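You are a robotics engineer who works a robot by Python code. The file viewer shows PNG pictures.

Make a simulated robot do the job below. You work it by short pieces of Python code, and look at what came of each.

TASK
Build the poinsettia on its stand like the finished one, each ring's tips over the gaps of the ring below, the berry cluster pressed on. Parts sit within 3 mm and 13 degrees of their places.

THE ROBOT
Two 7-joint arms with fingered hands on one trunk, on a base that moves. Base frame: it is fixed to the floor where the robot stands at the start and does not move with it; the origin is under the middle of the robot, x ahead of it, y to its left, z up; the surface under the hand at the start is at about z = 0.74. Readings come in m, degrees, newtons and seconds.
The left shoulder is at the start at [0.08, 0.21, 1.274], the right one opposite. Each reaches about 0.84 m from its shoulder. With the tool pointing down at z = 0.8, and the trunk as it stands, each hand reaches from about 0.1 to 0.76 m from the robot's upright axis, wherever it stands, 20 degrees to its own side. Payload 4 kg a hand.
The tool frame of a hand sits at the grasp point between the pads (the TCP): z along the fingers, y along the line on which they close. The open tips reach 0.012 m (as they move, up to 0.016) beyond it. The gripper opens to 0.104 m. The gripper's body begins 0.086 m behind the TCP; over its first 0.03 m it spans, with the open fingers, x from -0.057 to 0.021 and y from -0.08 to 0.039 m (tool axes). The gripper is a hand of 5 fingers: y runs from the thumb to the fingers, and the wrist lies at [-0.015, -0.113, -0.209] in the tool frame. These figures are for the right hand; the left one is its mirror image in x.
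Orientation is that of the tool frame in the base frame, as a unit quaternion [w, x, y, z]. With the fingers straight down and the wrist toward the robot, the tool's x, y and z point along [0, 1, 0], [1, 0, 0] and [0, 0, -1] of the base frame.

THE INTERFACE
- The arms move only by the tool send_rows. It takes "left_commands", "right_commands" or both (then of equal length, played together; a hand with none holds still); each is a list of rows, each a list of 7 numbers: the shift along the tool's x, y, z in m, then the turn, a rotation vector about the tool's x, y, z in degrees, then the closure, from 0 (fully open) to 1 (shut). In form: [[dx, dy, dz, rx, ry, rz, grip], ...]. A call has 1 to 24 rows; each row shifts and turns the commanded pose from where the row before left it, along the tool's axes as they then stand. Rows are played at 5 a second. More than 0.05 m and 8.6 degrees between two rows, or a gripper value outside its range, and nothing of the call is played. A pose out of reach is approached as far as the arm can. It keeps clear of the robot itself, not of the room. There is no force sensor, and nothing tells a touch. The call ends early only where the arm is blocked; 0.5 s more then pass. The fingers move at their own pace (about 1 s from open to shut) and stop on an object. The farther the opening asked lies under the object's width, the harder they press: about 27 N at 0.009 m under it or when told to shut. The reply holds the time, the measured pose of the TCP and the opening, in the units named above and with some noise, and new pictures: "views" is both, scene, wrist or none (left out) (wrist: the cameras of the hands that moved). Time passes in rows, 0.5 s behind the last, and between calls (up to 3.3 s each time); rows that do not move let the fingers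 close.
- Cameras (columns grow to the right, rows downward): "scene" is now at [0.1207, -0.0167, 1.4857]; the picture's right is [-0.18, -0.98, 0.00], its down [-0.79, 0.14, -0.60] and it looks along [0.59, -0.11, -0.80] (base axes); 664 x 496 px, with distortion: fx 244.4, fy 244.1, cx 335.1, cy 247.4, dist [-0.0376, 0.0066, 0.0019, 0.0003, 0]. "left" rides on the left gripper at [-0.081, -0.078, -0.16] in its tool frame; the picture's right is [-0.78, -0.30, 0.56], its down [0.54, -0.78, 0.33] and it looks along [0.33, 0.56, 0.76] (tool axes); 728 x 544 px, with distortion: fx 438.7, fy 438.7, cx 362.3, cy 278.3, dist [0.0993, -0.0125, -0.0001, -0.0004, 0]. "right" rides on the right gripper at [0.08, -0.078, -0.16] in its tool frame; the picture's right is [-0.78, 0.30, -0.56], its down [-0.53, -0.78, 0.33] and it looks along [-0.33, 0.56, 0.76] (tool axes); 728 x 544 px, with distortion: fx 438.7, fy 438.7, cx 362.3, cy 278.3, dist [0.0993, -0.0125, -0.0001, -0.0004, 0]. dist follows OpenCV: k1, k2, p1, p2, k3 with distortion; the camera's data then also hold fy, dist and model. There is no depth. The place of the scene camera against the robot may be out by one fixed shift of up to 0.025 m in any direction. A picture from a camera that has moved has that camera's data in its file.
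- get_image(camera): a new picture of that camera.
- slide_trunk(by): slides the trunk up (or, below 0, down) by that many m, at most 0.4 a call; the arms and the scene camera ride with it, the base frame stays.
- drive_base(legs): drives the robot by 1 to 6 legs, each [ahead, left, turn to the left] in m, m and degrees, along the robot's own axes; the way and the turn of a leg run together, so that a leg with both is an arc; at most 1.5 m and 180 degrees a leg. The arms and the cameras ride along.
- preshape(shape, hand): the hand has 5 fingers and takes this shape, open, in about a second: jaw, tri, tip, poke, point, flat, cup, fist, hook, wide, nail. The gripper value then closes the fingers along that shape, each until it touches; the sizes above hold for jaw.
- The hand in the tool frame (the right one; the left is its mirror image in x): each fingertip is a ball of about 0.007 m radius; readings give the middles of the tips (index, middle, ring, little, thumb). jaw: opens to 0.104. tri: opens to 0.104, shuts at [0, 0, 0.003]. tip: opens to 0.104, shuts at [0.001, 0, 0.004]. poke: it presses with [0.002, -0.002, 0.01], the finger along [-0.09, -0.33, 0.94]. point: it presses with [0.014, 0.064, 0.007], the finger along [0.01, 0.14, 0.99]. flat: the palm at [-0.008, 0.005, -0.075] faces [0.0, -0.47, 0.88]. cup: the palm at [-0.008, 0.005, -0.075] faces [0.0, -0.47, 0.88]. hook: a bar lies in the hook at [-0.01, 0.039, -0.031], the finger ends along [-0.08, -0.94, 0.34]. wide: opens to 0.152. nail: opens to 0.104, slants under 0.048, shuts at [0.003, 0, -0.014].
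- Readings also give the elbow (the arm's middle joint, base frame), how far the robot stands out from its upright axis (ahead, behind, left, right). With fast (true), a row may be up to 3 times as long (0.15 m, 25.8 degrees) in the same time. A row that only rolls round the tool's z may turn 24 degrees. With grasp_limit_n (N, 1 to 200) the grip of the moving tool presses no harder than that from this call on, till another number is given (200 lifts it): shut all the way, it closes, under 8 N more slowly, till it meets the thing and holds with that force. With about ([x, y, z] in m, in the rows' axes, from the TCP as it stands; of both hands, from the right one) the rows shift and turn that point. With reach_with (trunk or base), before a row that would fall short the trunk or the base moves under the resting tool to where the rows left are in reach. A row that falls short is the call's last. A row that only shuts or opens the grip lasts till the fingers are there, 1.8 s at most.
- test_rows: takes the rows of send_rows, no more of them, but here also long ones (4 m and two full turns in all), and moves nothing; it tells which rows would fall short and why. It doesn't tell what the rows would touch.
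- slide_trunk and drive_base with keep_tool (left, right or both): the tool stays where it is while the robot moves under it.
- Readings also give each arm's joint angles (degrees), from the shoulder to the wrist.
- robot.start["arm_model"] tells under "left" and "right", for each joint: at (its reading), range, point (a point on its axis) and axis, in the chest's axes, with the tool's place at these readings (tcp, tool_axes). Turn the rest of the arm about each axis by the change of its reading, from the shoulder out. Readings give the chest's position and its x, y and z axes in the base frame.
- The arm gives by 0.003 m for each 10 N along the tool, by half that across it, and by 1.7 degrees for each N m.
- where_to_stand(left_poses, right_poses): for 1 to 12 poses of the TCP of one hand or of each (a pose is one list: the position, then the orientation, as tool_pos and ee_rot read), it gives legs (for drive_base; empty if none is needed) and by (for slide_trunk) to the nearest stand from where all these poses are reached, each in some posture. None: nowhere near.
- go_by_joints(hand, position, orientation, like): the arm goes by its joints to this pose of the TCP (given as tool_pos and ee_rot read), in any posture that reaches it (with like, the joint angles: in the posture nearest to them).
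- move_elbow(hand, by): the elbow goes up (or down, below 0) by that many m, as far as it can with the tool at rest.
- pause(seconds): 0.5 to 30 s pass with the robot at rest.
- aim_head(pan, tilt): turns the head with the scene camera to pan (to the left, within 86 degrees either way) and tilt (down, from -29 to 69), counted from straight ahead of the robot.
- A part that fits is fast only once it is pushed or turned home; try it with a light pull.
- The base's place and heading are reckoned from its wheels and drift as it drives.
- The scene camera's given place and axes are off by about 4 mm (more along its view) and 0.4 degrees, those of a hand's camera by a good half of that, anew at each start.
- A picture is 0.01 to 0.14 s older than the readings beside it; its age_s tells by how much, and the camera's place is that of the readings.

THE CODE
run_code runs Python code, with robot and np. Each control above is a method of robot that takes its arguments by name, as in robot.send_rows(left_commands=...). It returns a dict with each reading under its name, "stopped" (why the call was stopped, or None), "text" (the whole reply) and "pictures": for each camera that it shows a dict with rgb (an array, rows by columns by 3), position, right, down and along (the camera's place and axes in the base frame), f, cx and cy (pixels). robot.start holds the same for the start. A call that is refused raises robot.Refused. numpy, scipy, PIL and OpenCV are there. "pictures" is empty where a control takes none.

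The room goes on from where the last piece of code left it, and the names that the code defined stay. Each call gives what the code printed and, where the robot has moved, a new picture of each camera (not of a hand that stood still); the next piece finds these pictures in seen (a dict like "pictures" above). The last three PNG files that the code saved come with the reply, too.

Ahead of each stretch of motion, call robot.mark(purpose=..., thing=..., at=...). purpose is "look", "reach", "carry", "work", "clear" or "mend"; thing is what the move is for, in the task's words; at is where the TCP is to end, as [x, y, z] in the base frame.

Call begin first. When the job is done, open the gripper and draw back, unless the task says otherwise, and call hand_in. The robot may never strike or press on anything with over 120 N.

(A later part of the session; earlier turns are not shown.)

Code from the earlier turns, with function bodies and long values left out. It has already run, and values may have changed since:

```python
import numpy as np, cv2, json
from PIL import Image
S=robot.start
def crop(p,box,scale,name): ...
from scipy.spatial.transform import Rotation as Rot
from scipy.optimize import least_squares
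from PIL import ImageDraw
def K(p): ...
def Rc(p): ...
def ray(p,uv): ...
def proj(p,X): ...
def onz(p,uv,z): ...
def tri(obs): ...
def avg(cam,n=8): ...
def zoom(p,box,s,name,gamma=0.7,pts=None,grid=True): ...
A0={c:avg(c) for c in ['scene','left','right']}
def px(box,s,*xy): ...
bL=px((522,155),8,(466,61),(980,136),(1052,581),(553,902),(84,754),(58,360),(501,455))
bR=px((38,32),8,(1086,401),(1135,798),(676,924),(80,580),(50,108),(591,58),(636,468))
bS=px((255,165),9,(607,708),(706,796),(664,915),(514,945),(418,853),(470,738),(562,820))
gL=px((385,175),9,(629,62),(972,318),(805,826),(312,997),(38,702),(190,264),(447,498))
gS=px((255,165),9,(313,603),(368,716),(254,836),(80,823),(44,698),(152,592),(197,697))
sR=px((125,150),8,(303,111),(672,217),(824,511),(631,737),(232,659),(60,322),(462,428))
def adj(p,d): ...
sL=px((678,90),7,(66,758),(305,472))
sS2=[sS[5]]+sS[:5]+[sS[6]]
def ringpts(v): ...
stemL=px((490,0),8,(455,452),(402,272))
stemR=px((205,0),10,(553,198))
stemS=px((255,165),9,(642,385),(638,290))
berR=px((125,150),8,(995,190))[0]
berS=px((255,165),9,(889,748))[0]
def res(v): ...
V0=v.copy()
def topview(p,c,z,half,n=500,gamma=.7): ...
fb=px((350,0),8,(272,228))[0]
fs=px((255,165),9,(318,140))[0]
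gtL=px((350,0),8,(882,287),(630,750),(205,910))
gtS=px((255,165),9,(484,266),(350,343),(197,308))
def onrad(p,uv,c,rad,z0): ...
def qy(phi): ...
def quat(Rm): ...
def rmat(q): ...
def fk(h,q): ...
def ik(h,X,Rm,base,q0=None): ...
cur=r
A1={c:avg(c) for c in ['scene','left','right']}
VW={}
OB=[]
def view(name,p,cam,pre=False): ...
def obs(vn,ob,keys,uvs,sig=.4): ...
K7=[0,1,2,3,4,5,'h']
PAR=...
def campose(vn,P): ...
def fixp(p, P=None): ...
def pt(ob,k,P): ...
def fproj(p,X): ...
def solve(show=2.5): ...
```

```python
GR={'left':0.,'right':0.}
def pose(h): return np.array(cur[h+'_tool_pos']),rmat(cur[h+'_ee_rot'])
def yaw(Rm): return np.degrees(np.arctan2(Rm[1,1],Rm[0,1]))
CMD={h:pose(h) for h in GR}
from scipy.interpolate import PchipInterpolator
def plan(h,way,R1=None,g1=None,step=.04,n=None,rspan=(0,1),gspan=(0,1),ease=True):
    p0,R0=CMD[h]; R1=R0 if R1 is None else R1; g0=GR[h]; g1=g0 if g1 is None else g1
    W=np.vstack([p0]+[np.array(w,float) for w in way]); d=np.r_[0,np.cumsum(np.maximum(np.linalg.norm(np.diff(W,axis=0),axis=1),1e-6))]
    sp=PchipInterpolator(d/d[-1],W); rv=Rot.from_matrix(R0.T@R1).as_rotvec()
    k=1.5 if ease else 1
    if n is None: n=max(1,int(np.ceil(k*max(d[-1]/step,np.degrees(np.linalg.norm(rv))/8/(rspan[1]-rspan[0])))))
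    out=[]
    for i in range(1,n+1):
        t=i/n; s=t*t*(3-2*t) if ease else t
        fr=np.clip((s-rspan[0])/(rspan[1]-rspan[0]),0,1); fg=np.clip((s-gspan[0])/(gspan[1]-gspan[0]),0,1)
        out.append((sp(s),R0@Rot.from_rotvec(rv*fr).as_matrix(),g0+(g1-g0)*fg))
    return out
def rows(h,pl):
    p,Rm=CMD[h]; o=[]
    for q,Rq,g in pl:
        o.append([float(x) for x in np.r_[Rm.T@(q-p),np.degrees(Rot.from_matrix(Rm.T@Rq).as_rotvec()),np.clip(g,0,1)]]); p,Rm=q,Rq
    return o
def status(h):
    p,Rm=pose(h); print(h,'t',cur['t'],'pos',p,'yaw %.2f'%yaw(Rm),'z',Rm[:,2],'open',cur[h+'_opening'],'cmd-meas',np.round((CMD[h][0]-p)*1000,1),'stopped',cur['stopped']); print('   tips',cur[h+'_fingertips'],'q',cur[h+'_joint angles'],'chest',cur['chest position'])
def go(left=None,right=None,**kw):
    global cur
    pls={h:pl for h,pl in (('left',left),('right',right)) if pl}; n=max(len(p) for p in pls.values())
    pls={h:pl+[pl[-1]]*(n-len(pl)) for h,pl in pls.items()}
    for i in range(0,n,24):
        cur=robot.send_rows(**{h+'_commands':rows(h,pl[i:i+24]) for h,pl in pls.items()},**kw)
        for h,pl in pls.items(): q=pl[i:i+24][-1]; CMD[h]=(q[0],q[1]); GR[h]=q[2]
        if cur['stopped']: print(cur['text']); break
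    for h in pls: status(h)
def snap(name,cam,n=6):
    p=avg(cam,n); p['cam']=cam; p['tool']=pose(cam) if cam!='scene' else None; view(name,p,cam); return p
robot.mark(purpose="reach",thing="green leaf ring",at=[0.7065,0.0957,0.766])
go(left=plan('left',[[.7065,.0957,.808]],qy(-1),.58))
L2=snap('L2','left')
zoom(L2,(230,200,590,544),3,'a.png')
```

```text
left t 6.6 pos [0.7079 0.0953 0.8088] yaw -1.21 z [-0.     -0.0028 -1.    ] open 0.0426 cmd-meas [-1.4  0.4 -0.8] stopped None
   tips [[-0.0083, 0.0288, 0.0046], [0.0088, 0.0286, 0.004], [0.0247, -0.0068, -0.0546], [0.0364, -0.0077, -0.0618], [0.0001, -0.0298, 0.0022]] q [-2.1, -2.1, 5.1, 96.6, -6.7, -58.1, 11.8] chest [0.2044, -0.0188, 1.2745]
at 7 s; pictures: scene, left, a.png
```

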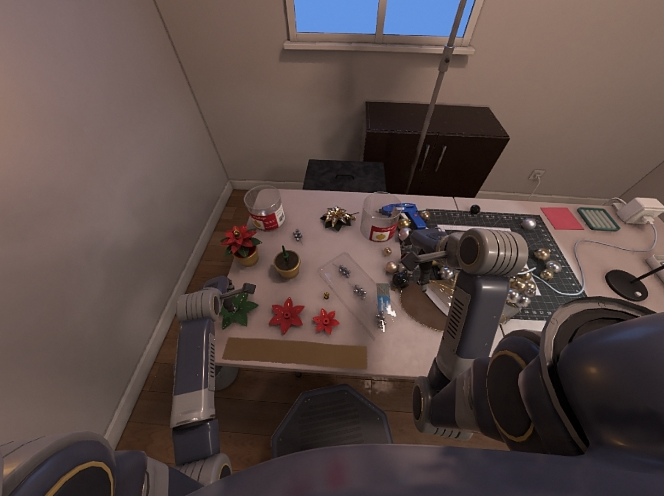

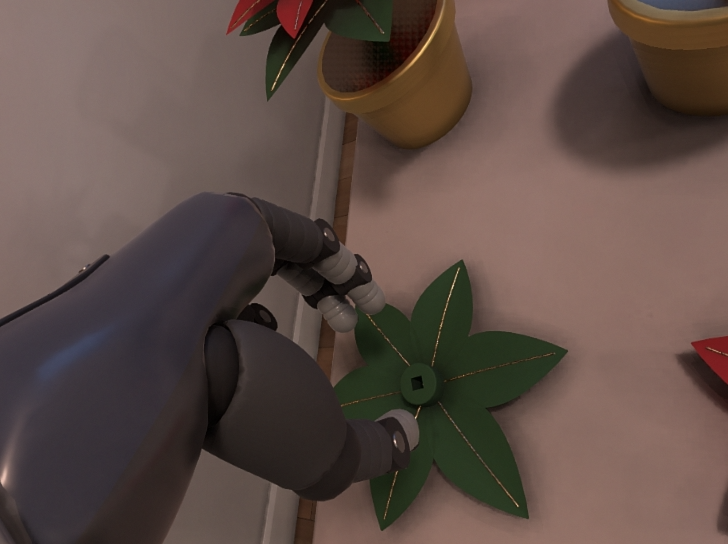

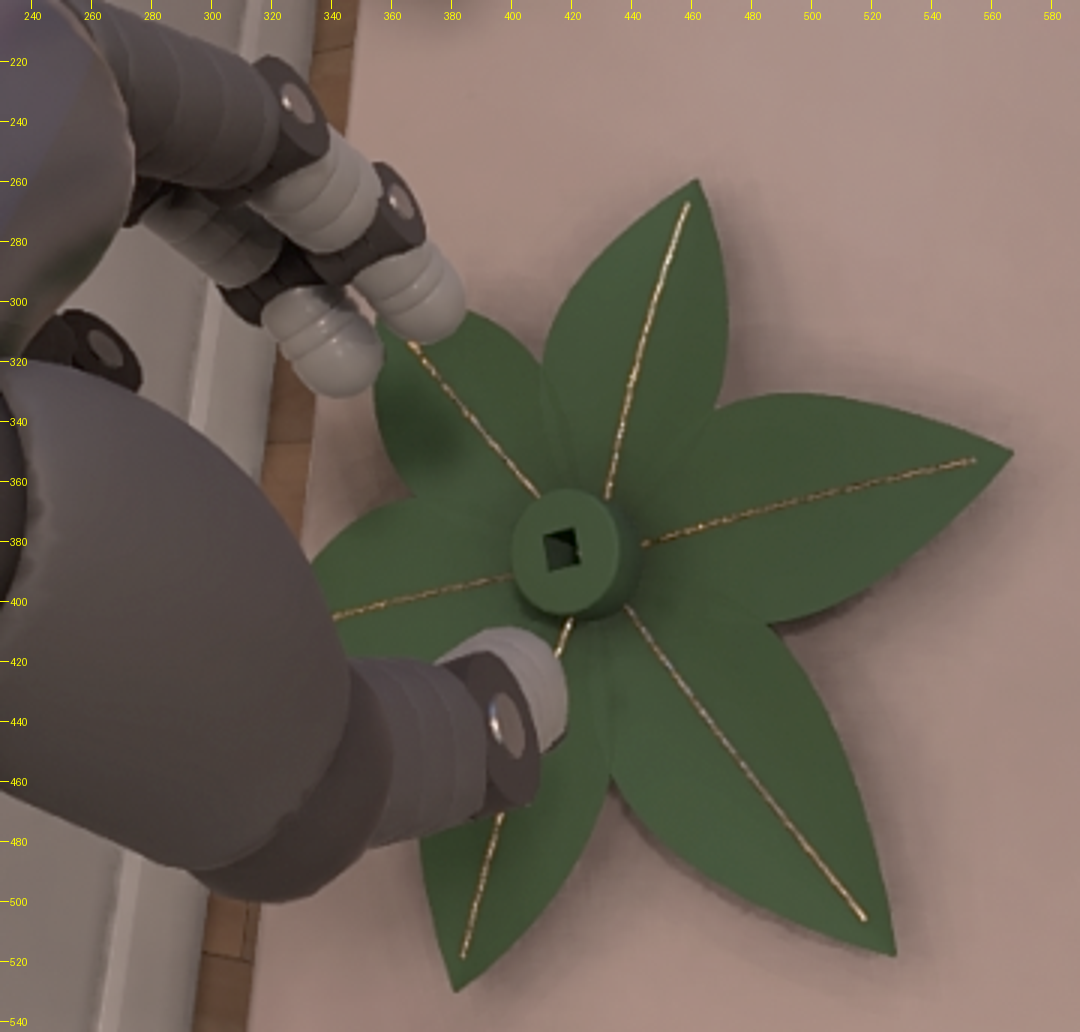

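```python
def mosaic(p,uvs,name,half=12,s=12,cols=4,gamma=.6,marks=None):
    a=(255*(p['rgb']/255.)**gamma).astype(np.uint8); n=2*half*s; rws=(len(uvs)+cols-1)//cols
    out=Image.new('RGB',(cols*n,rws*n)); d=ImageDraw.Draw(out); org=[]
    for i,uv in enumerate(uvs):
        u0,v0=int(round(uv[0]))-half,int(round(uv[1]))-half; ox,oy=(i%cols)*n,(i//cols)*n
        out.paste(Image.fromarray(a).crop((u0,v0,u0+2*half,v0+2*half)).resize((n,n),Image.BICUBIC),(ox,oy)); org.append((u0,v0,ox,oy,n))
        for m in ([uv] if marks is None else marks):
            x=(m[0]-u0+.5)*s;y=(m[1]-v0+.5)*s
            if 0<x<n and 0<y<n: d.ellipse([ox+x-1.5,oy+y-1.5,ox+x+1.5,oy+y+1.5],fill='cyan')
        d.rectangle([ox,oy,ox+n,oy+n],outline='white')
    out.save(name)
    def pick(*xy):
        o=[]
        for x,y in xy:
            u0,v0,ox,oy,n=org[int(y//org[0][4])*cols+int(x//org[0][4])]; o.append(np.array([u0+(x-ox)/s-.5,v0+(y-oy)/s-.5]))
        return o
    return pick
obs('L2','green',[0,1,2,3,'h'],px((230,200),3,(698,178),(1015,452),(897,957),(455,994),(561.5,549.5)))
obs('L2','fin',[3],[(268.3,100.5)],.7)
obs('L2','big',[5],[(691.5,343)],.7)
solve()
C=campose('L2',PAR); pp,Rp=L2['tool']
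tips=pp+np.array(cur['left_fingertips'])@Rp.T
g=PAR['green']; th=np.linspace(0,2*np.pi,40)
def circ(c,r,z,n=40): t=np.linspace(0,2*np.pi,n); return np.c_[c[0]+r*np.cos(t),c[1]+r*np.sin(t),np.full(n,z)]
zoom(C,(385,345,465,425),12,'a.png',gamma=.5,pts=np.vstack([proj(C,circ(g,.0105,g[3])),proj(C,circ(g,.0105,g[3]-.010))]))
def ball(C,X,r,n=24):
    d=X-C['position'];d/=np.linalg.norm(d);a=np.cross(d,[0,0,1.]);a/=np.linalg.norm(a);b=np.cross(d,a);t=np.linspace(0,2*np.pi,n)
    return proj(C,X+r*(np.outer(np.cos(t),a)+np.outer(np.sin(t),b)))
zoom(C,(300,245,440,470),5,'b.png',pts=np.vstack([ball(C,tips[i],.007) for i in (0,1,4)]))
pk=mosaic(C,[o[3] for o in OB if o[0]=='L2'],'c.png')
```

```text
cost 531.2 234
mleft [-0.0001 -0.0023  0.0039 -0.0029 -0.0022 -0.    ] sd [0.0015 0.0016 0.0018 0.0014 0.0016 0.0019] 
mright [ 0.001   0.0014 -0.0014 -0.0017  0.0003  0.0009] sd [0.0017 0.0016 0.0017 0.0025 0.0024 0.0022] 
mscene [-0.0139 -0.0005  0.0147 -0.0057  0.0016 -0.0068] sd [0.0026 0.0029 0.0031 0.0035 0.0034 0.0025] 
pre [ 0.0025 -0.0019  0.0036] sd [0.0008 0.0013 0.0016] 
green [ 0.7111  0.1015  0.7455  0.7538  0.0745 -0.7786] sd [0.0017 0.0015 0.0021 0.0021 0.0003 0.0026] -44.6
big [ 0.6211 -0.0445  0.752   0.7543  0.0621 -0.4479] sd [0.0016 0.0015 0.0022 0.0022 0.0002 0.0026] -25.7
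small [ 0.5525 -0.1496  0.7554  0.7541  0.044   0.9521] sd [0.0016 0.0015 0.0023 0.0024 0.0002 0.0042] 54.6
stem [ 0.781  -0.104   0.807   0.8388  0.889  -0.5943  0.0029] sd [0.0019 0.0016 0.0023 0.0023 0.0023 0.0955 0.0003] -34.1
berry [ 0.6323 -0.1853  0.7556] sd [0.0018 0.0016 0.0027] 
fin [0.8939 0.0197 0.8418 0.8963 0.0751 0.0313] sd [0.0024 0.0017 0.0025 0.0024 0.0004 0.0054] 1.8
  res ('L2', 'fin', 3) [119.3992 -51.6834]
at 7 s; pictures: a.png, b.png, c.png
```

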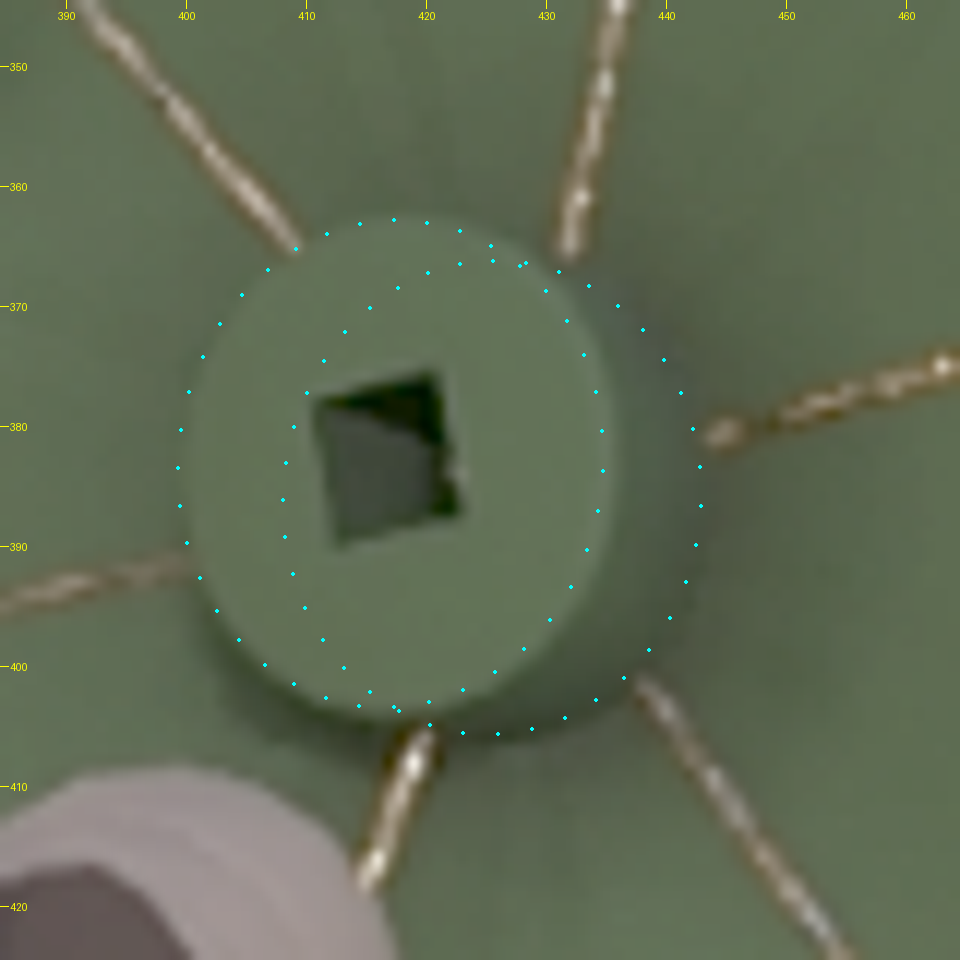

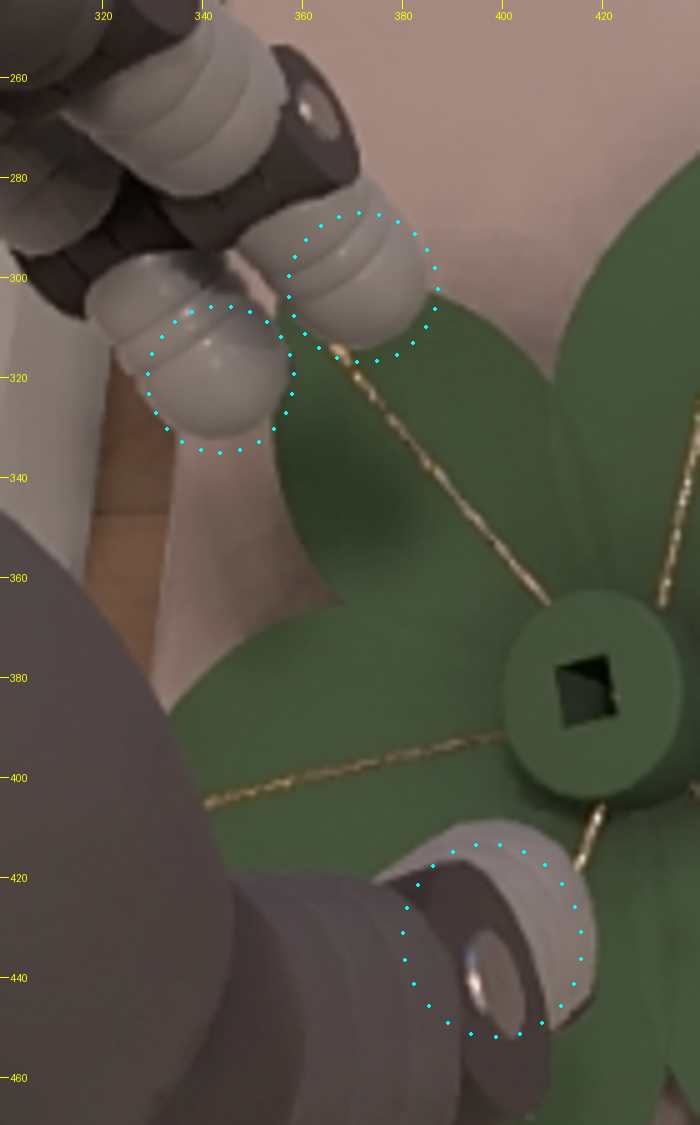

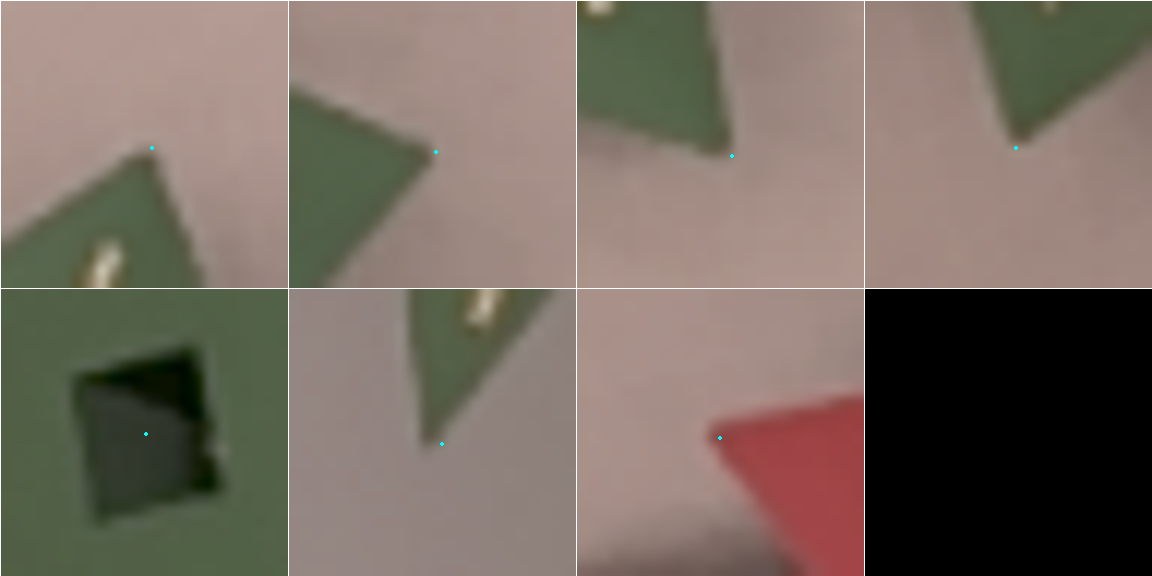

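```python
OB[:]=[o for o in OB if o[0]!='L2']
obs('L2','green',[0,1,2,3,'h'],pk((152,144),(440,156),(734,159),(1018,150),(147,435)),.3)
obs('L2','fin',[4],pk((427,456)),.5); obs('L2','big',[5],pk((704,427)),.5)
FIX={}
_pt=pt
def pt(ob,k,P):
    if ob=='fix': return FIX[k]
    return _pt(ob,k,P)
FIX['L2i']=tips[0];FIX['L2m']=tips[1]
obs('L2','fix',['L2i','L2m'],[(370.5,299.8),(343,317.8)],1.2)
solve()
C=campose('L2',PAR); g=PAR['green']
hc=[onz(C,u,g[3]) for u in [(410.5,377.8),(421,375.3),(423,387.4),(412.5,390.2)]]
for i in range(4): d=hc[(i+1)%4]-hc[i]; print(np.linalg.norm(d),np.degrees(np.arctan2(d[1],d[0])))
print(onz(C,(417.8,383.1),g[3]))
```

```text
cost 37.4 238
mleft [ 0.0002 -0.0012  0.0042 -0.0026 -0.0011  0.0001] sd [0.0006 0.0005 0.0018 0.0013 0.0015 0.0018] 
mright [ 0.0008  0.0023 -0.0017 -0.0013  0.0001 -0.0002] sd [0.0014 0.0014 0.0016 0.0023 0.0023 0.0021] 
mscene [-0.0141  0.0004  0.0141 -0.0062  0.0027 -0.0061] sd [0.0026 0.0028 0.0029 0.0034 0.0033 0.0025] 
pre [0.0029 0.0004 0.0002] sd [0.0007 0.0012 0.0014] 
green [ 0.7097  0.101   0.7463  0.7545  0.0741 -0.7801] sd [0.001  0.0008 0.0017 0.0017 0.0002 0.0023] -44.7
big [ 0.6203 -0.0442  0.7515  0.7537  0.0621 -0.4499] sd [0.0011 0.0008 0.0017 0.0018 0.0001 0.0024] -25.8
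small [ 0.5515 -0.1491  0.7548  0.7535  0.044   0.9498] sd [0.0012 0.0008 0.0019 0.0021 0.0002 0.0041] 54.4
stem [ 0.7796 -0.1038  0.807   0.8389  0.889  -0.6134  0.003 ] sd [0.0014 0.0008 0.002  0.002  0.002  0.095  0.0003] -35.1
berry [ 0.6314 -0.185   0.7548] sd [0.0014 0.0009 0.0025] 
fin [0.8885 0.0183 0.8457 0.8985 0.0743 0.0387] sd [0.0014 0.0009 0.0016 0.0019 0.0003 0.0046] 2.2
0.0063072266507847195 -105.90651344613954
0.006329836007231053 164.78385818959526
0.006248277878795109 76.20786560533313
0.0065613860925440555 -14.68852541605944
[0.7092 0.1005 0.7545]
at 7 s; pictures: none, as the robot has not moved
```

```python
def tgt(h,X): return np.array(X)+CMD[h][0]-pose(h)[0]
X=np.array([.7085,.1007,.7557])
go(left=plan('left',[tgt('left',X+[0,0,.02]),tgt('left',X)],g1=.65,n=5))
L3=snap('L3','left',3)
go(left=plan('left',[CMD['left'][0]],g1=1,n=1),grasp_limit_n=10)
L4=snap('L4','left')
a=zoom(L3,(290,270,450,440),4,None);b=zoom(L4,(290,270,450,440),4,None)
Image.fromarray(np.hstack([a,b])).save('a.png')
```

```text
left t 8.0 pos [0.709  0.1008 0.7615] yaw -1.21 z [ 0.0042 -0.0043 -1.    ] open 0.0376 cmd-meas [-1.9  0.3 -6.6] stopped None
   tips [[-0.0089, 0.025, 0.0033], [0.0087, 0.0252, 0.0045], [0.0247, -0.0068, -0.0546], [0.0364, -0.0077, -0.0618], [0.0001, -0.026, 0.0027]] q [-1.5, -2.6, 5.7, 87.5, -6.6, -48.2, 11.8] chest [0.2022, -0.0199, 1.275]
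left t 8.7 pos [0.7092 0.1006 0.7597] yaw -1.13 z [ 0.0042 -0.0043 -1.    ] open 0.0259 cmd-meas [-2.1  0.5 -4.8] stopped None
   tips [[-0.0096, 0.018, 0.0046], [0.0084, 0.0172, 0.0031], [0.0247, -0.0068, -0.0546], [0.0364, -0.0077, -0.0618], [0.0003, -0.0216, 0.0026]] q [-1.5, -2.6, 5.7, 87.4, -6.6, -48.1, 11.8] chest [0.2035, -0.0192, 1.2743]
at 9 s; pictures: scene, left, a.png
```

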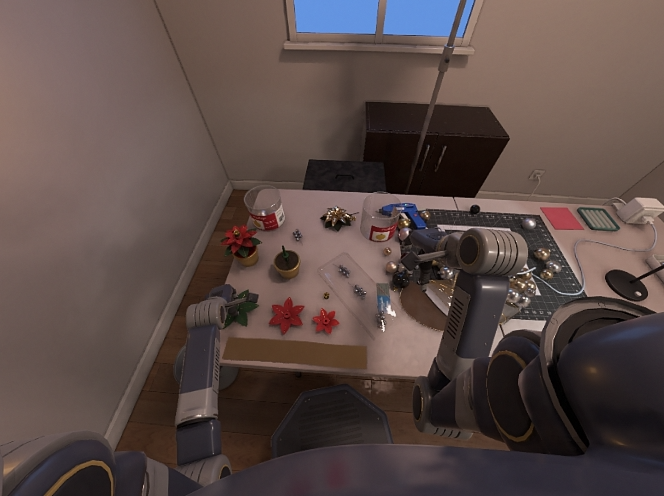

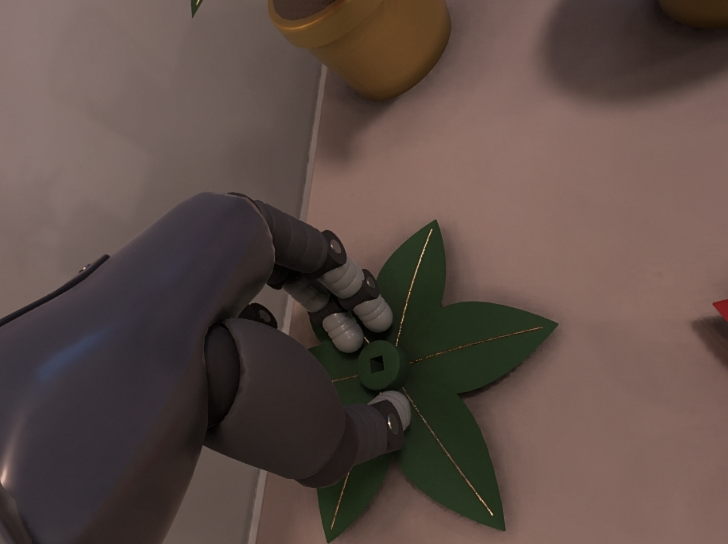

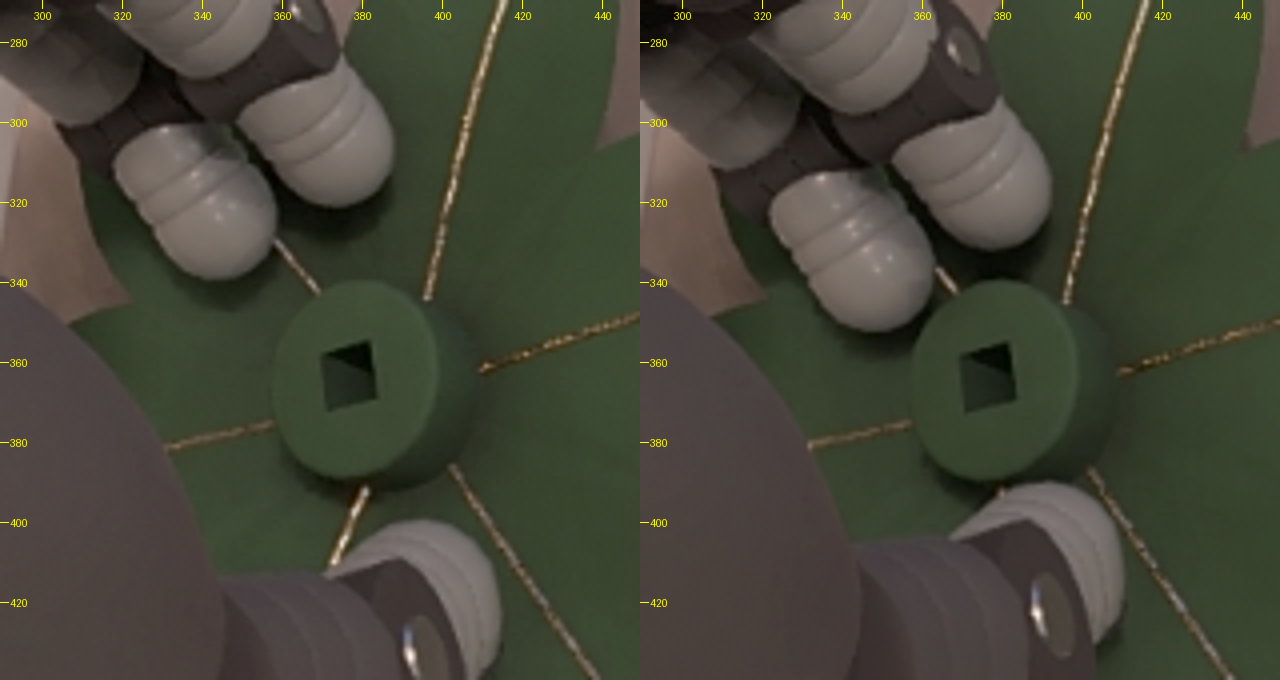

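```python
print(L3['position'],L4['position'],L3['tool'][0],L4['tool'][0])
go(left=plan('left',[CMD['left'][0]+[0.0006,0,.0052]],n=1)*3)
L5=snap('L5','left'); print(L5['position'])
zoom(L5,(290,270,450,440),6,'a.png')
```

```text
[0.6285 0.0222 0.9211] [0.6274 0.0229 0.9209] [0.709  0.1008 0.7615] [0.7092 0.1006 0.7597]
left t 9.8 pos [0.7069 0.1001 0.7615] yaw -1.13 z [ 0.0014 -0.0043 -1.    ] open 0.014 cmd-meas [ 0.8  1.  -1.4] stopped None
   tips [[-0.0079, 0.0099, 0.0035], [0.0091, 0.012, 0.0034], [0.0249, -0.007, -0.0599], [0.0357, -0.0083, -0.0657], [-0.0018, -0.0133, 0.0022]] q [-1.6, -2.8, 5.6, 88.1, -6.7, -48.8, 11.9] chest [0.2038, -0.0192, 1.2743]
[0.6282 0.0229 0.9223]
at 10 s; pictures: scene, left, a.png
```

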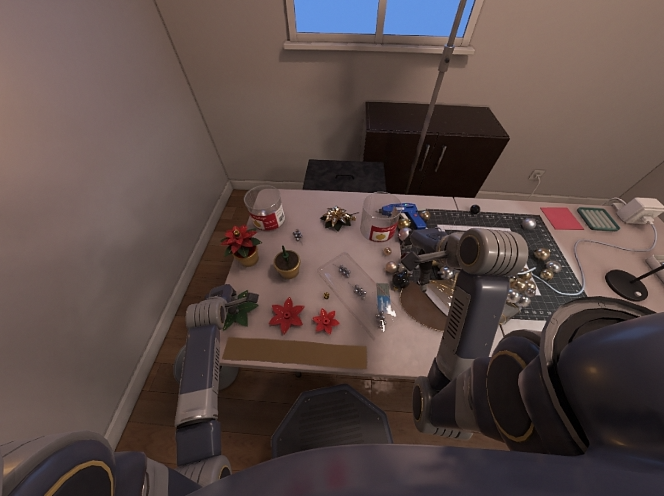

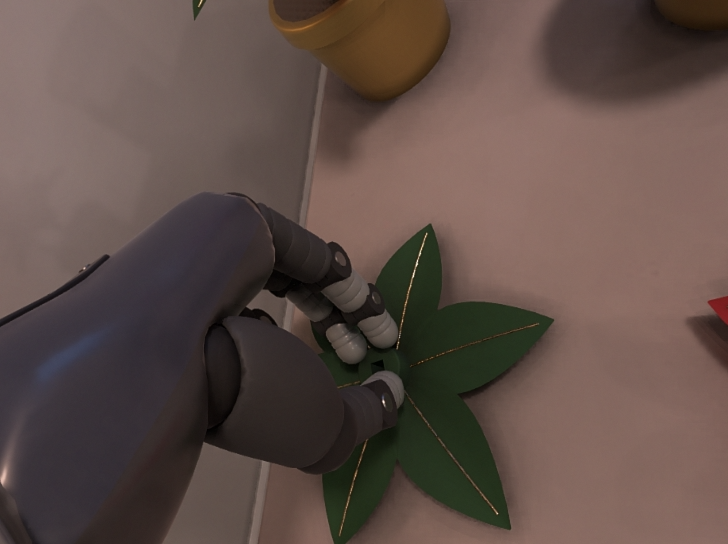

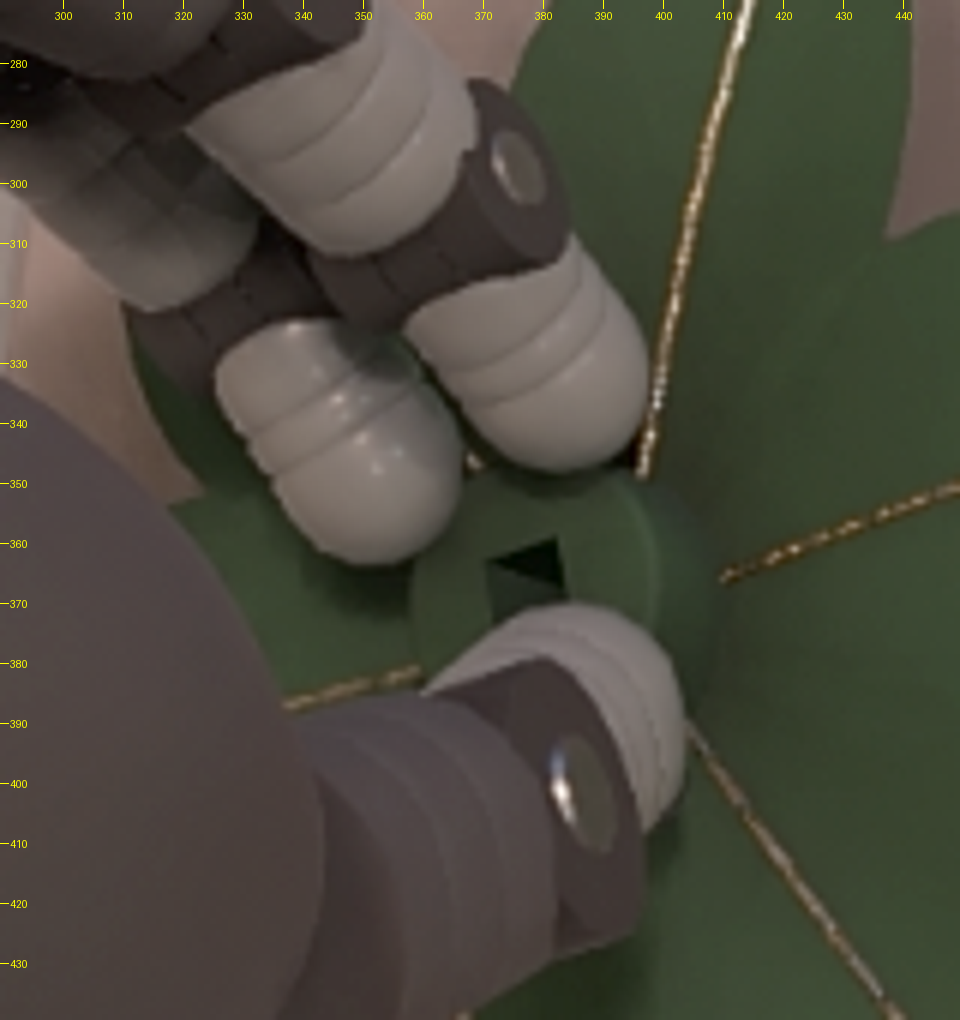

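```python
def ringpred(vn,ob,keys=K7): C=campose(vn,PAR); return [fproj(C,pt(ob,k,PAR))[0] for k in keys]
pk3=mosaic(L3,ringpred('L3','green',[0,1,2,3,'h'])+[(192,14),(714,304)],'a.png',half=14,s=10)
pk5=mosaic(L5,ringpred('L5','green',[0,1,2,3,'h'])+[(194,18),(709,301)],'b.png',half=14,s=10)
o=[]
for p,uvs in [(A1['left'],[(348,252),(325,268),(435,520)]),(L2,[(370,300),(343,318),(400,430)]),(L3,[(373,306),(344,324),(395,420)]),(L5,[(383,333),(352,348),(383,392)])]:
    o.append(np.hstack([np.array(zoom(p,(u-25,v-25,u+25,v+25),6,None)) for u,v in uvs]))
Image.fromarray(np.vstack(o)).save('c.png')
```

```text
at 10 s; pictures: a.png, b.png, c.png
```

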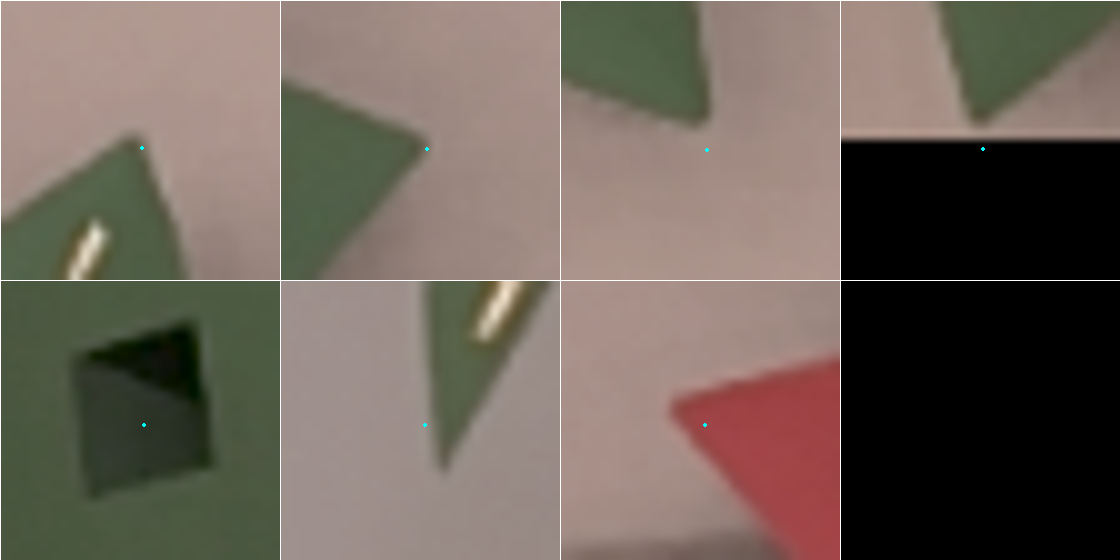

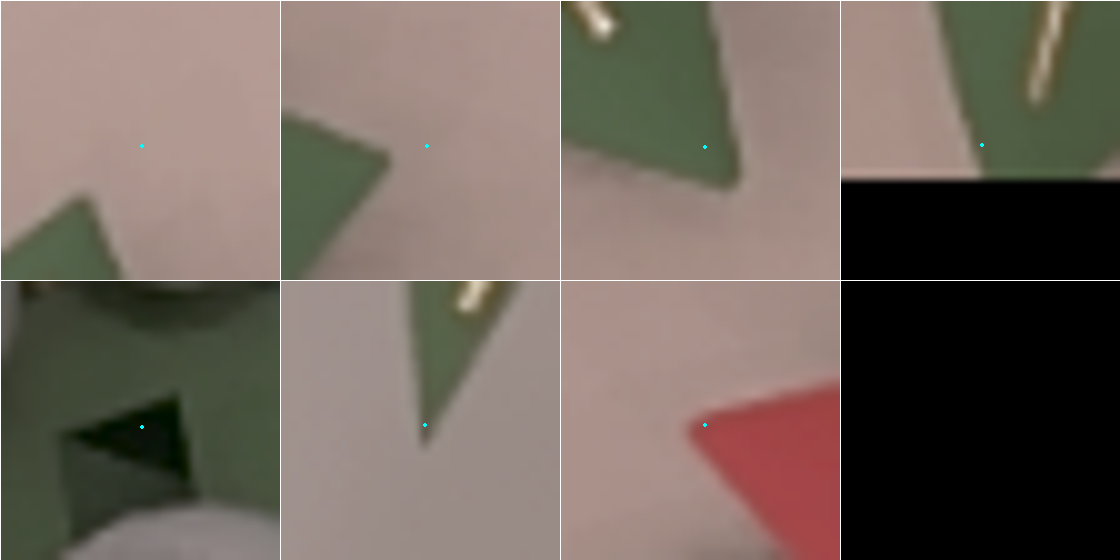

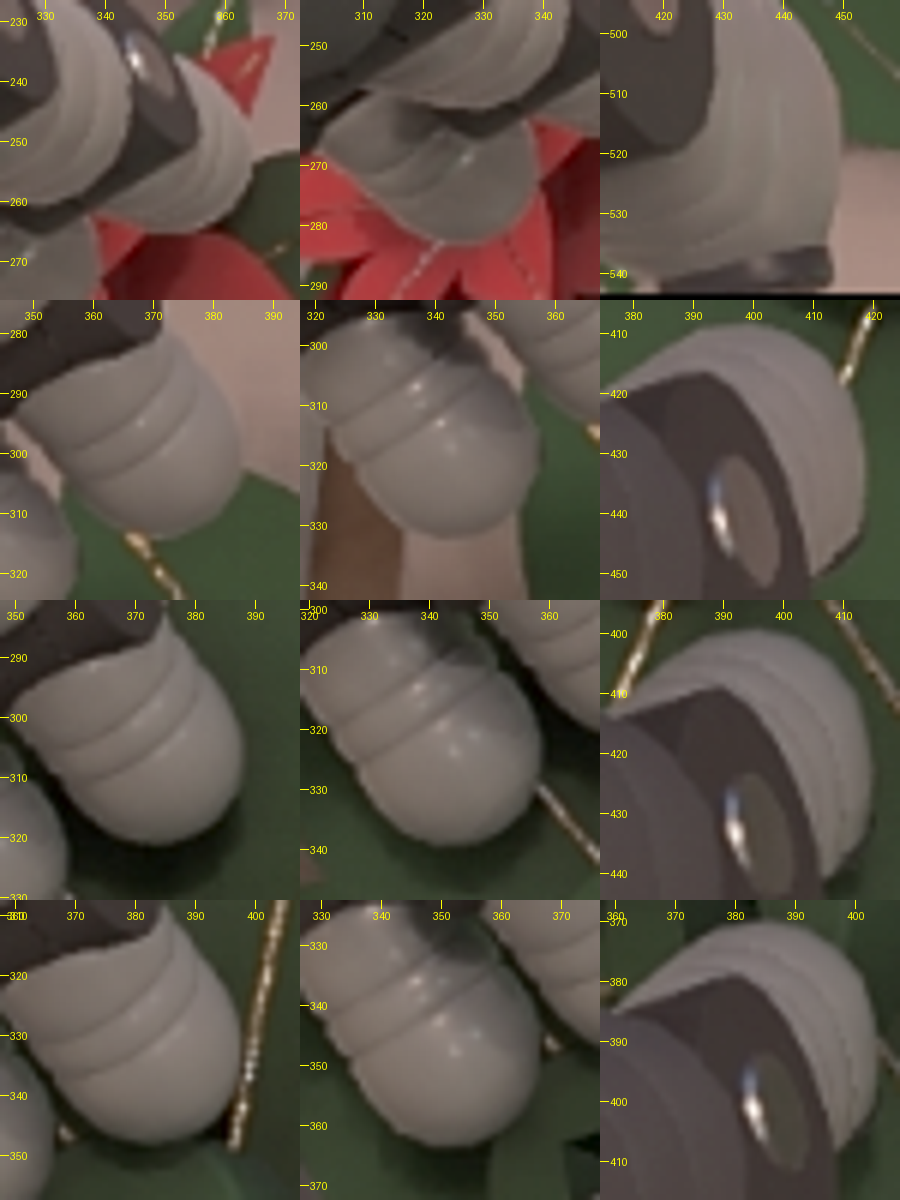

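```python
# nominal mounts in tool frame
def nom(ps): 
    return np.mean([Rt.T@(p['position']-pp) for p,(pp,Rt) in ps],0),Rot.from_matrix([Rt.T@Rc(p) for p,(pp,Rt) in ps]).mean().as_matrix()
lst=[(p,p['tool']) for p in (L2,L3,L4,L5)]+[(A0['left'],(np.array(S['left_tool_pos']),rmat(S['left_ee_rot'])))]
for p,(pp,Rt) in lst: print(Rt.T@(p['position']-pp), (Rt.T@Rc(p)).T.ravel())
tl,Rl=nom(lst); print(tl)
NOM={'left':(np.array([-.081,-.078,-.16]),Rl)}
Mx=np.diag([-1,1,1.]); NOM['right']=(np.array([.08,-.078,-.16]),Mx@Rl@Mx)
def toolcam(cam,P=None):
    P=P or PAR; t,Rm=NOM[cam]; m=P['m'+cam]; q=dict(A0[cam]); q['position']=t+Rm@m[:3]; q['right'],q['down'],q['along']=(Rm@Rot.from_rotvec(m[3:]).as_matrix()).T; return q
def toolpose(vn,P=None):
    P=P or PAR; C=campose(vn,P); T=toolcam(VW[vn][1],P); Rt=Rc(C)@Rc(T).T; return C['position']-Rt@T['position'],Rt
OB[:]=[o for o in OB if o[1]!='fix']
TOB=[('left',[-0.0081,0.0577,0.0036],(350.8,251.8),1.5),('left',[0.0089,0.0584,0.0042],(326,269.8),1.5),
 ('left',[-0.0083,0.0288,0.0046],(370.3,299.7),1.5),('left',[0.0088,0.0286,0.004],(342.9,318),1.5),
 ('left',[-0.0089,0.025,0.0033],(373.3,306.7),1.5),('left',[0.0087,0.0252,0.0045],(344.3,325),1.5),
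 ('left',[-0.0079,0.0099,0.0035],(382.7,333),1.5),('left',[0.0091,0.012,0.0034],(351.8,349),1.5)]
obs('L3','green',[0,1,2,3,'h'],pk3((138,128),(433,141),(710,130),(975,132),(141,408)),.3)
obs('L3','fin',[4],pk3((443,480)),.5); obs('L3','big',[5],pk3((664,403)),.5)
obs('L5','fin',[4],pk5((424,455)),.5); obs('L5','big',[5],pk5((681,425)),.5)
PAR['green2']=PAR['green'].copy()
obs('L5','green2',[0,1,2,'h'],pk5((88,190),(397,157),(742,194),(125,481)),.3)
TIE=[lambda P:(P['green2'][2:5]-P['green'][2:5])/.0001,lambda P:np.array([P['green'][3]-P['big'][3],P['small'][3]-P['big'][3]])/.0005]
def solve(show=2.5,quiet=()):
    for vn in VW: PAR.setdefault('v'+vn,np.zeros(6))
    keys=list(PAR); sz=np.cumsum([0]+[len(PAR[k]) for k in keys])
    un=lambda x:{k:x[sz[i]:sz[i+1]] for i,k in enumerate(keys)}
    used=sorted({o[0] for o in OB})
    def f(x):
        P=un(x); o=[P['mleft']/np.repeat([.002,.003],3),P['mright']/np.repeat([.002,.003],3),P['mscene']/np.repeat([.013,.006],3),P['pre']/[.006,.006,.01]]
        o+=[P['v'+vn]/np.repeat([.0005,.0012],3) for vn in VW]+[t(P) for t in TIE]
        TC={c:toolcam(c,P) for c in NOM}
        o+=[(fproj(TC[c],np.array(X))[0]-uv)/s for c,X,uv,s in TOB]
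        C={vn:campose(vn,P) for vn in used}
        o+=[(fproj(C[vn],pt(ob,k,P))[0]-uv)/s for vn,ob,k,uv,s in OB]
        return np.concatenate(o)
    s=least_squares(f,np.concatenate([PAR[k] for k in keys]),x_scale=.001,loss='soft_l1',f_scale=2,max_nfev=15)
    PAR.update({k:v.copy() for k,v in un(s.x).items()}); sd=un(np.sqrt(np.diag(np.linalg.pinv(s.jac.T@s.jac))))
    print('cost',round(s.cost,1),len(OB)*2)
    for k in keys:
        if k[0]!='v' and k not in quiet: print(k,PAR[k],'sd',np.round(sd[k]*1000,1), np.round(np.degrees(PAR[k][5]),1) if len(PAR[k])>5 and k[0]!='m' else '')
    e=s.fun[-2*len(OB):].reshape(-1,2)
    for o,ee in zip(OB,e):
        if np.abs(ee).max()>show: print('  res',o[:3],ee*o[4])
solve()
for vn,ob in [('L2','green'),('L3','green'),('L5','green2')]:
    pp,Rt=toolpose(vn); print(vn,pp,PAR['v'+vn],'hub top in tool',Rt.T@(pt(ob,'h',PAR)-pp))
print([np.round(fproj(toolcam(c),np.array(X))[0]-uv,1) for c,X,uv,s in TOB])
print(fproj(toolcam('left'),np.array([[-0.0002,-0.0606,0.0016],[0.0001,-0.0298,0.0022],[0.0001,-0.026,0.0027],[-0.0018,-0.0133,0.0022]])))
```

```text
[-0.0804 -0.0789 -0.1605] [-0.7768 -0.2953  0.5562  0.5332 -0.7785  0.3314  0.3351  0.5539  0.7621]
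[-0.081  -0.0781 -0.1596] [-0.7767 -0.2951  0.5565  0.5337 -0.7777  0.3322  0.3347  0.555   0.7615]
[-0.08   -0.0796 -0.1612] [-0.7771 -0.2969  0.555   0.5338 -0.778   0.3311  0.3335  0.5536  0.7631]
[-0.0794 -0.0769 -0.1606] [-0.7751 -0.2983  0.5569  0.5359 -0.7773  0.3296  0.3347  0.5539  0.7623]
[-0.0813 -0.0788 -0.1594] [-0.7756 -0.2963  0.5573  0.5351 -0.777   0.3316  0.3348  0.5554  0.7612]
[-0.0804 -0.0785 -0.1603]
cost 62.0 260
mleft [-0.0008  0.0001  0.0047 -0.0009  0.002   0.004 ] sd [0.4 0.4 1.8 1.5 1.7 2.1] 
mright [ 0.0001  0.0025 -0.0021 -0.0019 -0.0003  0.0005] sd [1.4 1.5 1.7 2.5 2.4 2.3] 
mscene [-0.0146  0.0009  0.0134 -0.0064  0.0026 -0.0046] sd [3.3 3.6 3.2 4.4 4.2 2.7] 
pre [0.0032 0.0015 0.    ] sd [1.  1.5 1.8] 
green [ 0.7096  0.102   0.7461  0.7544  0.0741 -0.7858] sd [1.  0.8 1.6 1.6 0.2 2.6] -45.0
big [ 0.6197 -0.0427  0.7513  0.7539  0.0621 -0.4523] sd [1.  0.8 1.6 1.7 0.1 2.8] -25.9
small [ 0.5506 -0.1475  0.7548  0.7538  0.0439  0.9495] sd [1.1 0.8 1.8 1.7 0.2 4.2] 54.4
stem [ 0.7784 -0.1029  0.8071  0.8389  0.8891 -0.6134  0.0029] sd [ 1.4  0.8  1.9  1.9  1.9 95.5  0.3] -35.1
berry [ 0.6301 -0.1835  0.755 ] sd [1.3 1.  2.3] 
fin [0.8876 0.0186 0.8456 0.8984 0.074  0.0376] sd [1.3 0.9 1.5 1.8 0.3 4.9] 2.2
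green2 [ 0.7076  0.1028  0.7462  0.7544  0.0742 -0.7578] sd [1.1 0.8 1.6 1.6 0.3 3.2] -43.4
  res ('L3', 'green', 1) [-0.4904 -1.0623]
L2 [0.7072 0.0958 0.8095] [ 0.0002 -0.0001  0.0002  0.0004 -0.0001 -0.0005] hub top in tool [0.0063 0.0023 0.0551]
L3 [0.7087 0.1011 0.7609] [-0.0002  0.0003 -0.0002 -0.0001  0.0008 -0.0001] hub top in tool [0.0009 0.0008 0.0065]
L5 [0.7082 0.1008 0.7619] [ 0.     -0.0005 -0.     -0.0009  0.0003 -0.0037] hub top in tool [ 0.002  -0.0007  0.0076]
[array([0.6, 1.2]), array([0.4, 0.9]), array([0.5, 0.1]), array([-0.6,  0.4]), array([-0.4, -1.8]), array([ 0.7, -0.4]), array([-0.6,  1.1]), array([-0.8, -0.3])]
[[428.8151 519.1619]
 [397.5594 430.5058]
 [394.8287 421.0892]
 [387.2407 388.8763]]
at 10 s; pictures: none, as the robot has not moved
```

```python
def profile(vn,ob,k,rs=None):
    C=campose(vn,PAR); v=PAR[ob]; a=v[5]-k*np.pi/3; u=np.array([np.cos(a),np.sin(a),0])
    rr=np.arange(-.015,.08,.0001); zz=np.arange(.008,-.022,-.0001)
    P=np.array([v[0],v[1],v[3]])+rr[None,:,None]*u+zz[:,None,None]*np.array([0,0,1.])
    uv=fproj(C,P.reshape(-1,3)).reshape(len(zz),len(rr),2).astype(np.float32)
    im=Image.fromarray((255*(cv2.remap(C['rgb'],uv[...,0],uv[...,1],cv2.INTER_CUBIC)/255.)**.6).astype(np.uint8)); d=ImageDraw.Draw(im)
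    for z in (0,-5,-10,-15):
        y=(8-z)*10; d.text((0,y-5),str(z),fill='yellow')
        for r in range(0,80,5): d.ellipse([(r+15)*10-1,y-1,(r+15)*10+1,y+1],fill='cyan')
    for r in range(0,80,10): d.text(((r+15)*10-5,0),str(r),fill='yellow')
    return np.array(im)
Image.fromarray(np.vstack([profile('L3','green',0),profile('L2','green',0),profile('L2','green',1),profile('L0','green',0)])).save('a.png')
Image.fromarray(np.vstack([profile('R0','big',1),profile('R0','big',4),profile('R0','small',0),profile('R0','small',3)])).save('b.png')
```

```text
at 10 s; pictures: a.png, b.png
```

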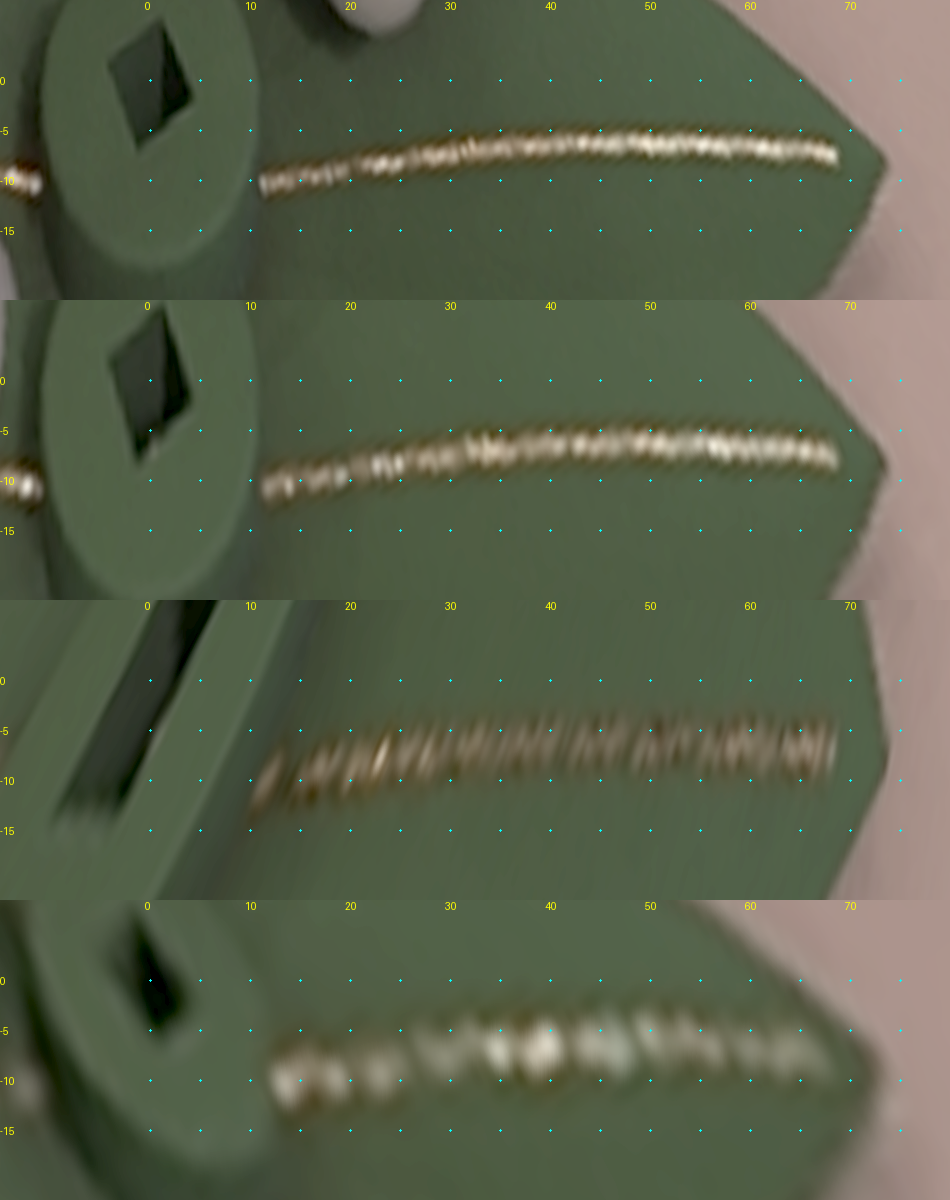

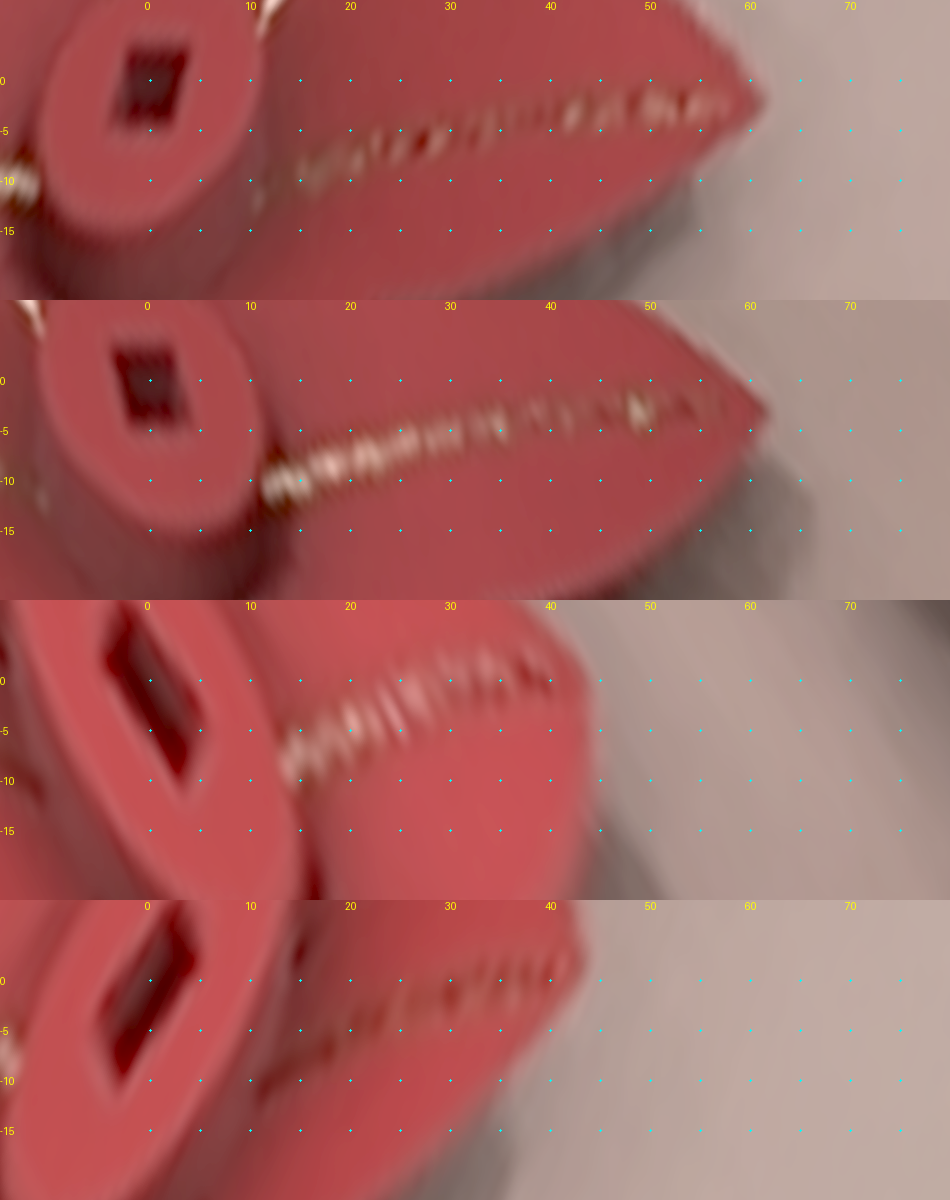

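```python
Image.fromarray(np.vstack([profile('L2','green',-.5),profile('L3','green',2.5),profile('L2','green',.5),profile('R0','big',.5)])).save('a.png')
print(tri([(campose('L2',PAR),(468.5,335.8)),(campose('L0',PAR),(456.7,209.8)),(campose('L1',PAR),px((368,388),7,(470,352))[0])]))
print(tri([(campose('L2',PAR),px((230,200),3,(768,625))[0]),(campose('L0',PAR),px((385,175),9,(695,541))[0]),(campose('L1',PAR),px((368,388),7,(570,598))[0])]))
zoom(A1['right'],(270,440,370,544),9,'b.png',gamma=.45)
zoom(L5,(355,360,425,440),12,'c.png',gamma=.45)
```

```text
(array([0.7178, 0.0661, 0.7518]), [array([0.6, 0.1]), array([-0.5,  0. ]), array([ 0.3, -0.1])])
(array([0.6839, 0.0763, 0.7486]), [array([ 0.7, -0.1]), array([-0.1,  0.1]), array([-0.1,  0. ])])
at 10 s; pictures: a.png, b.png, c.png
```

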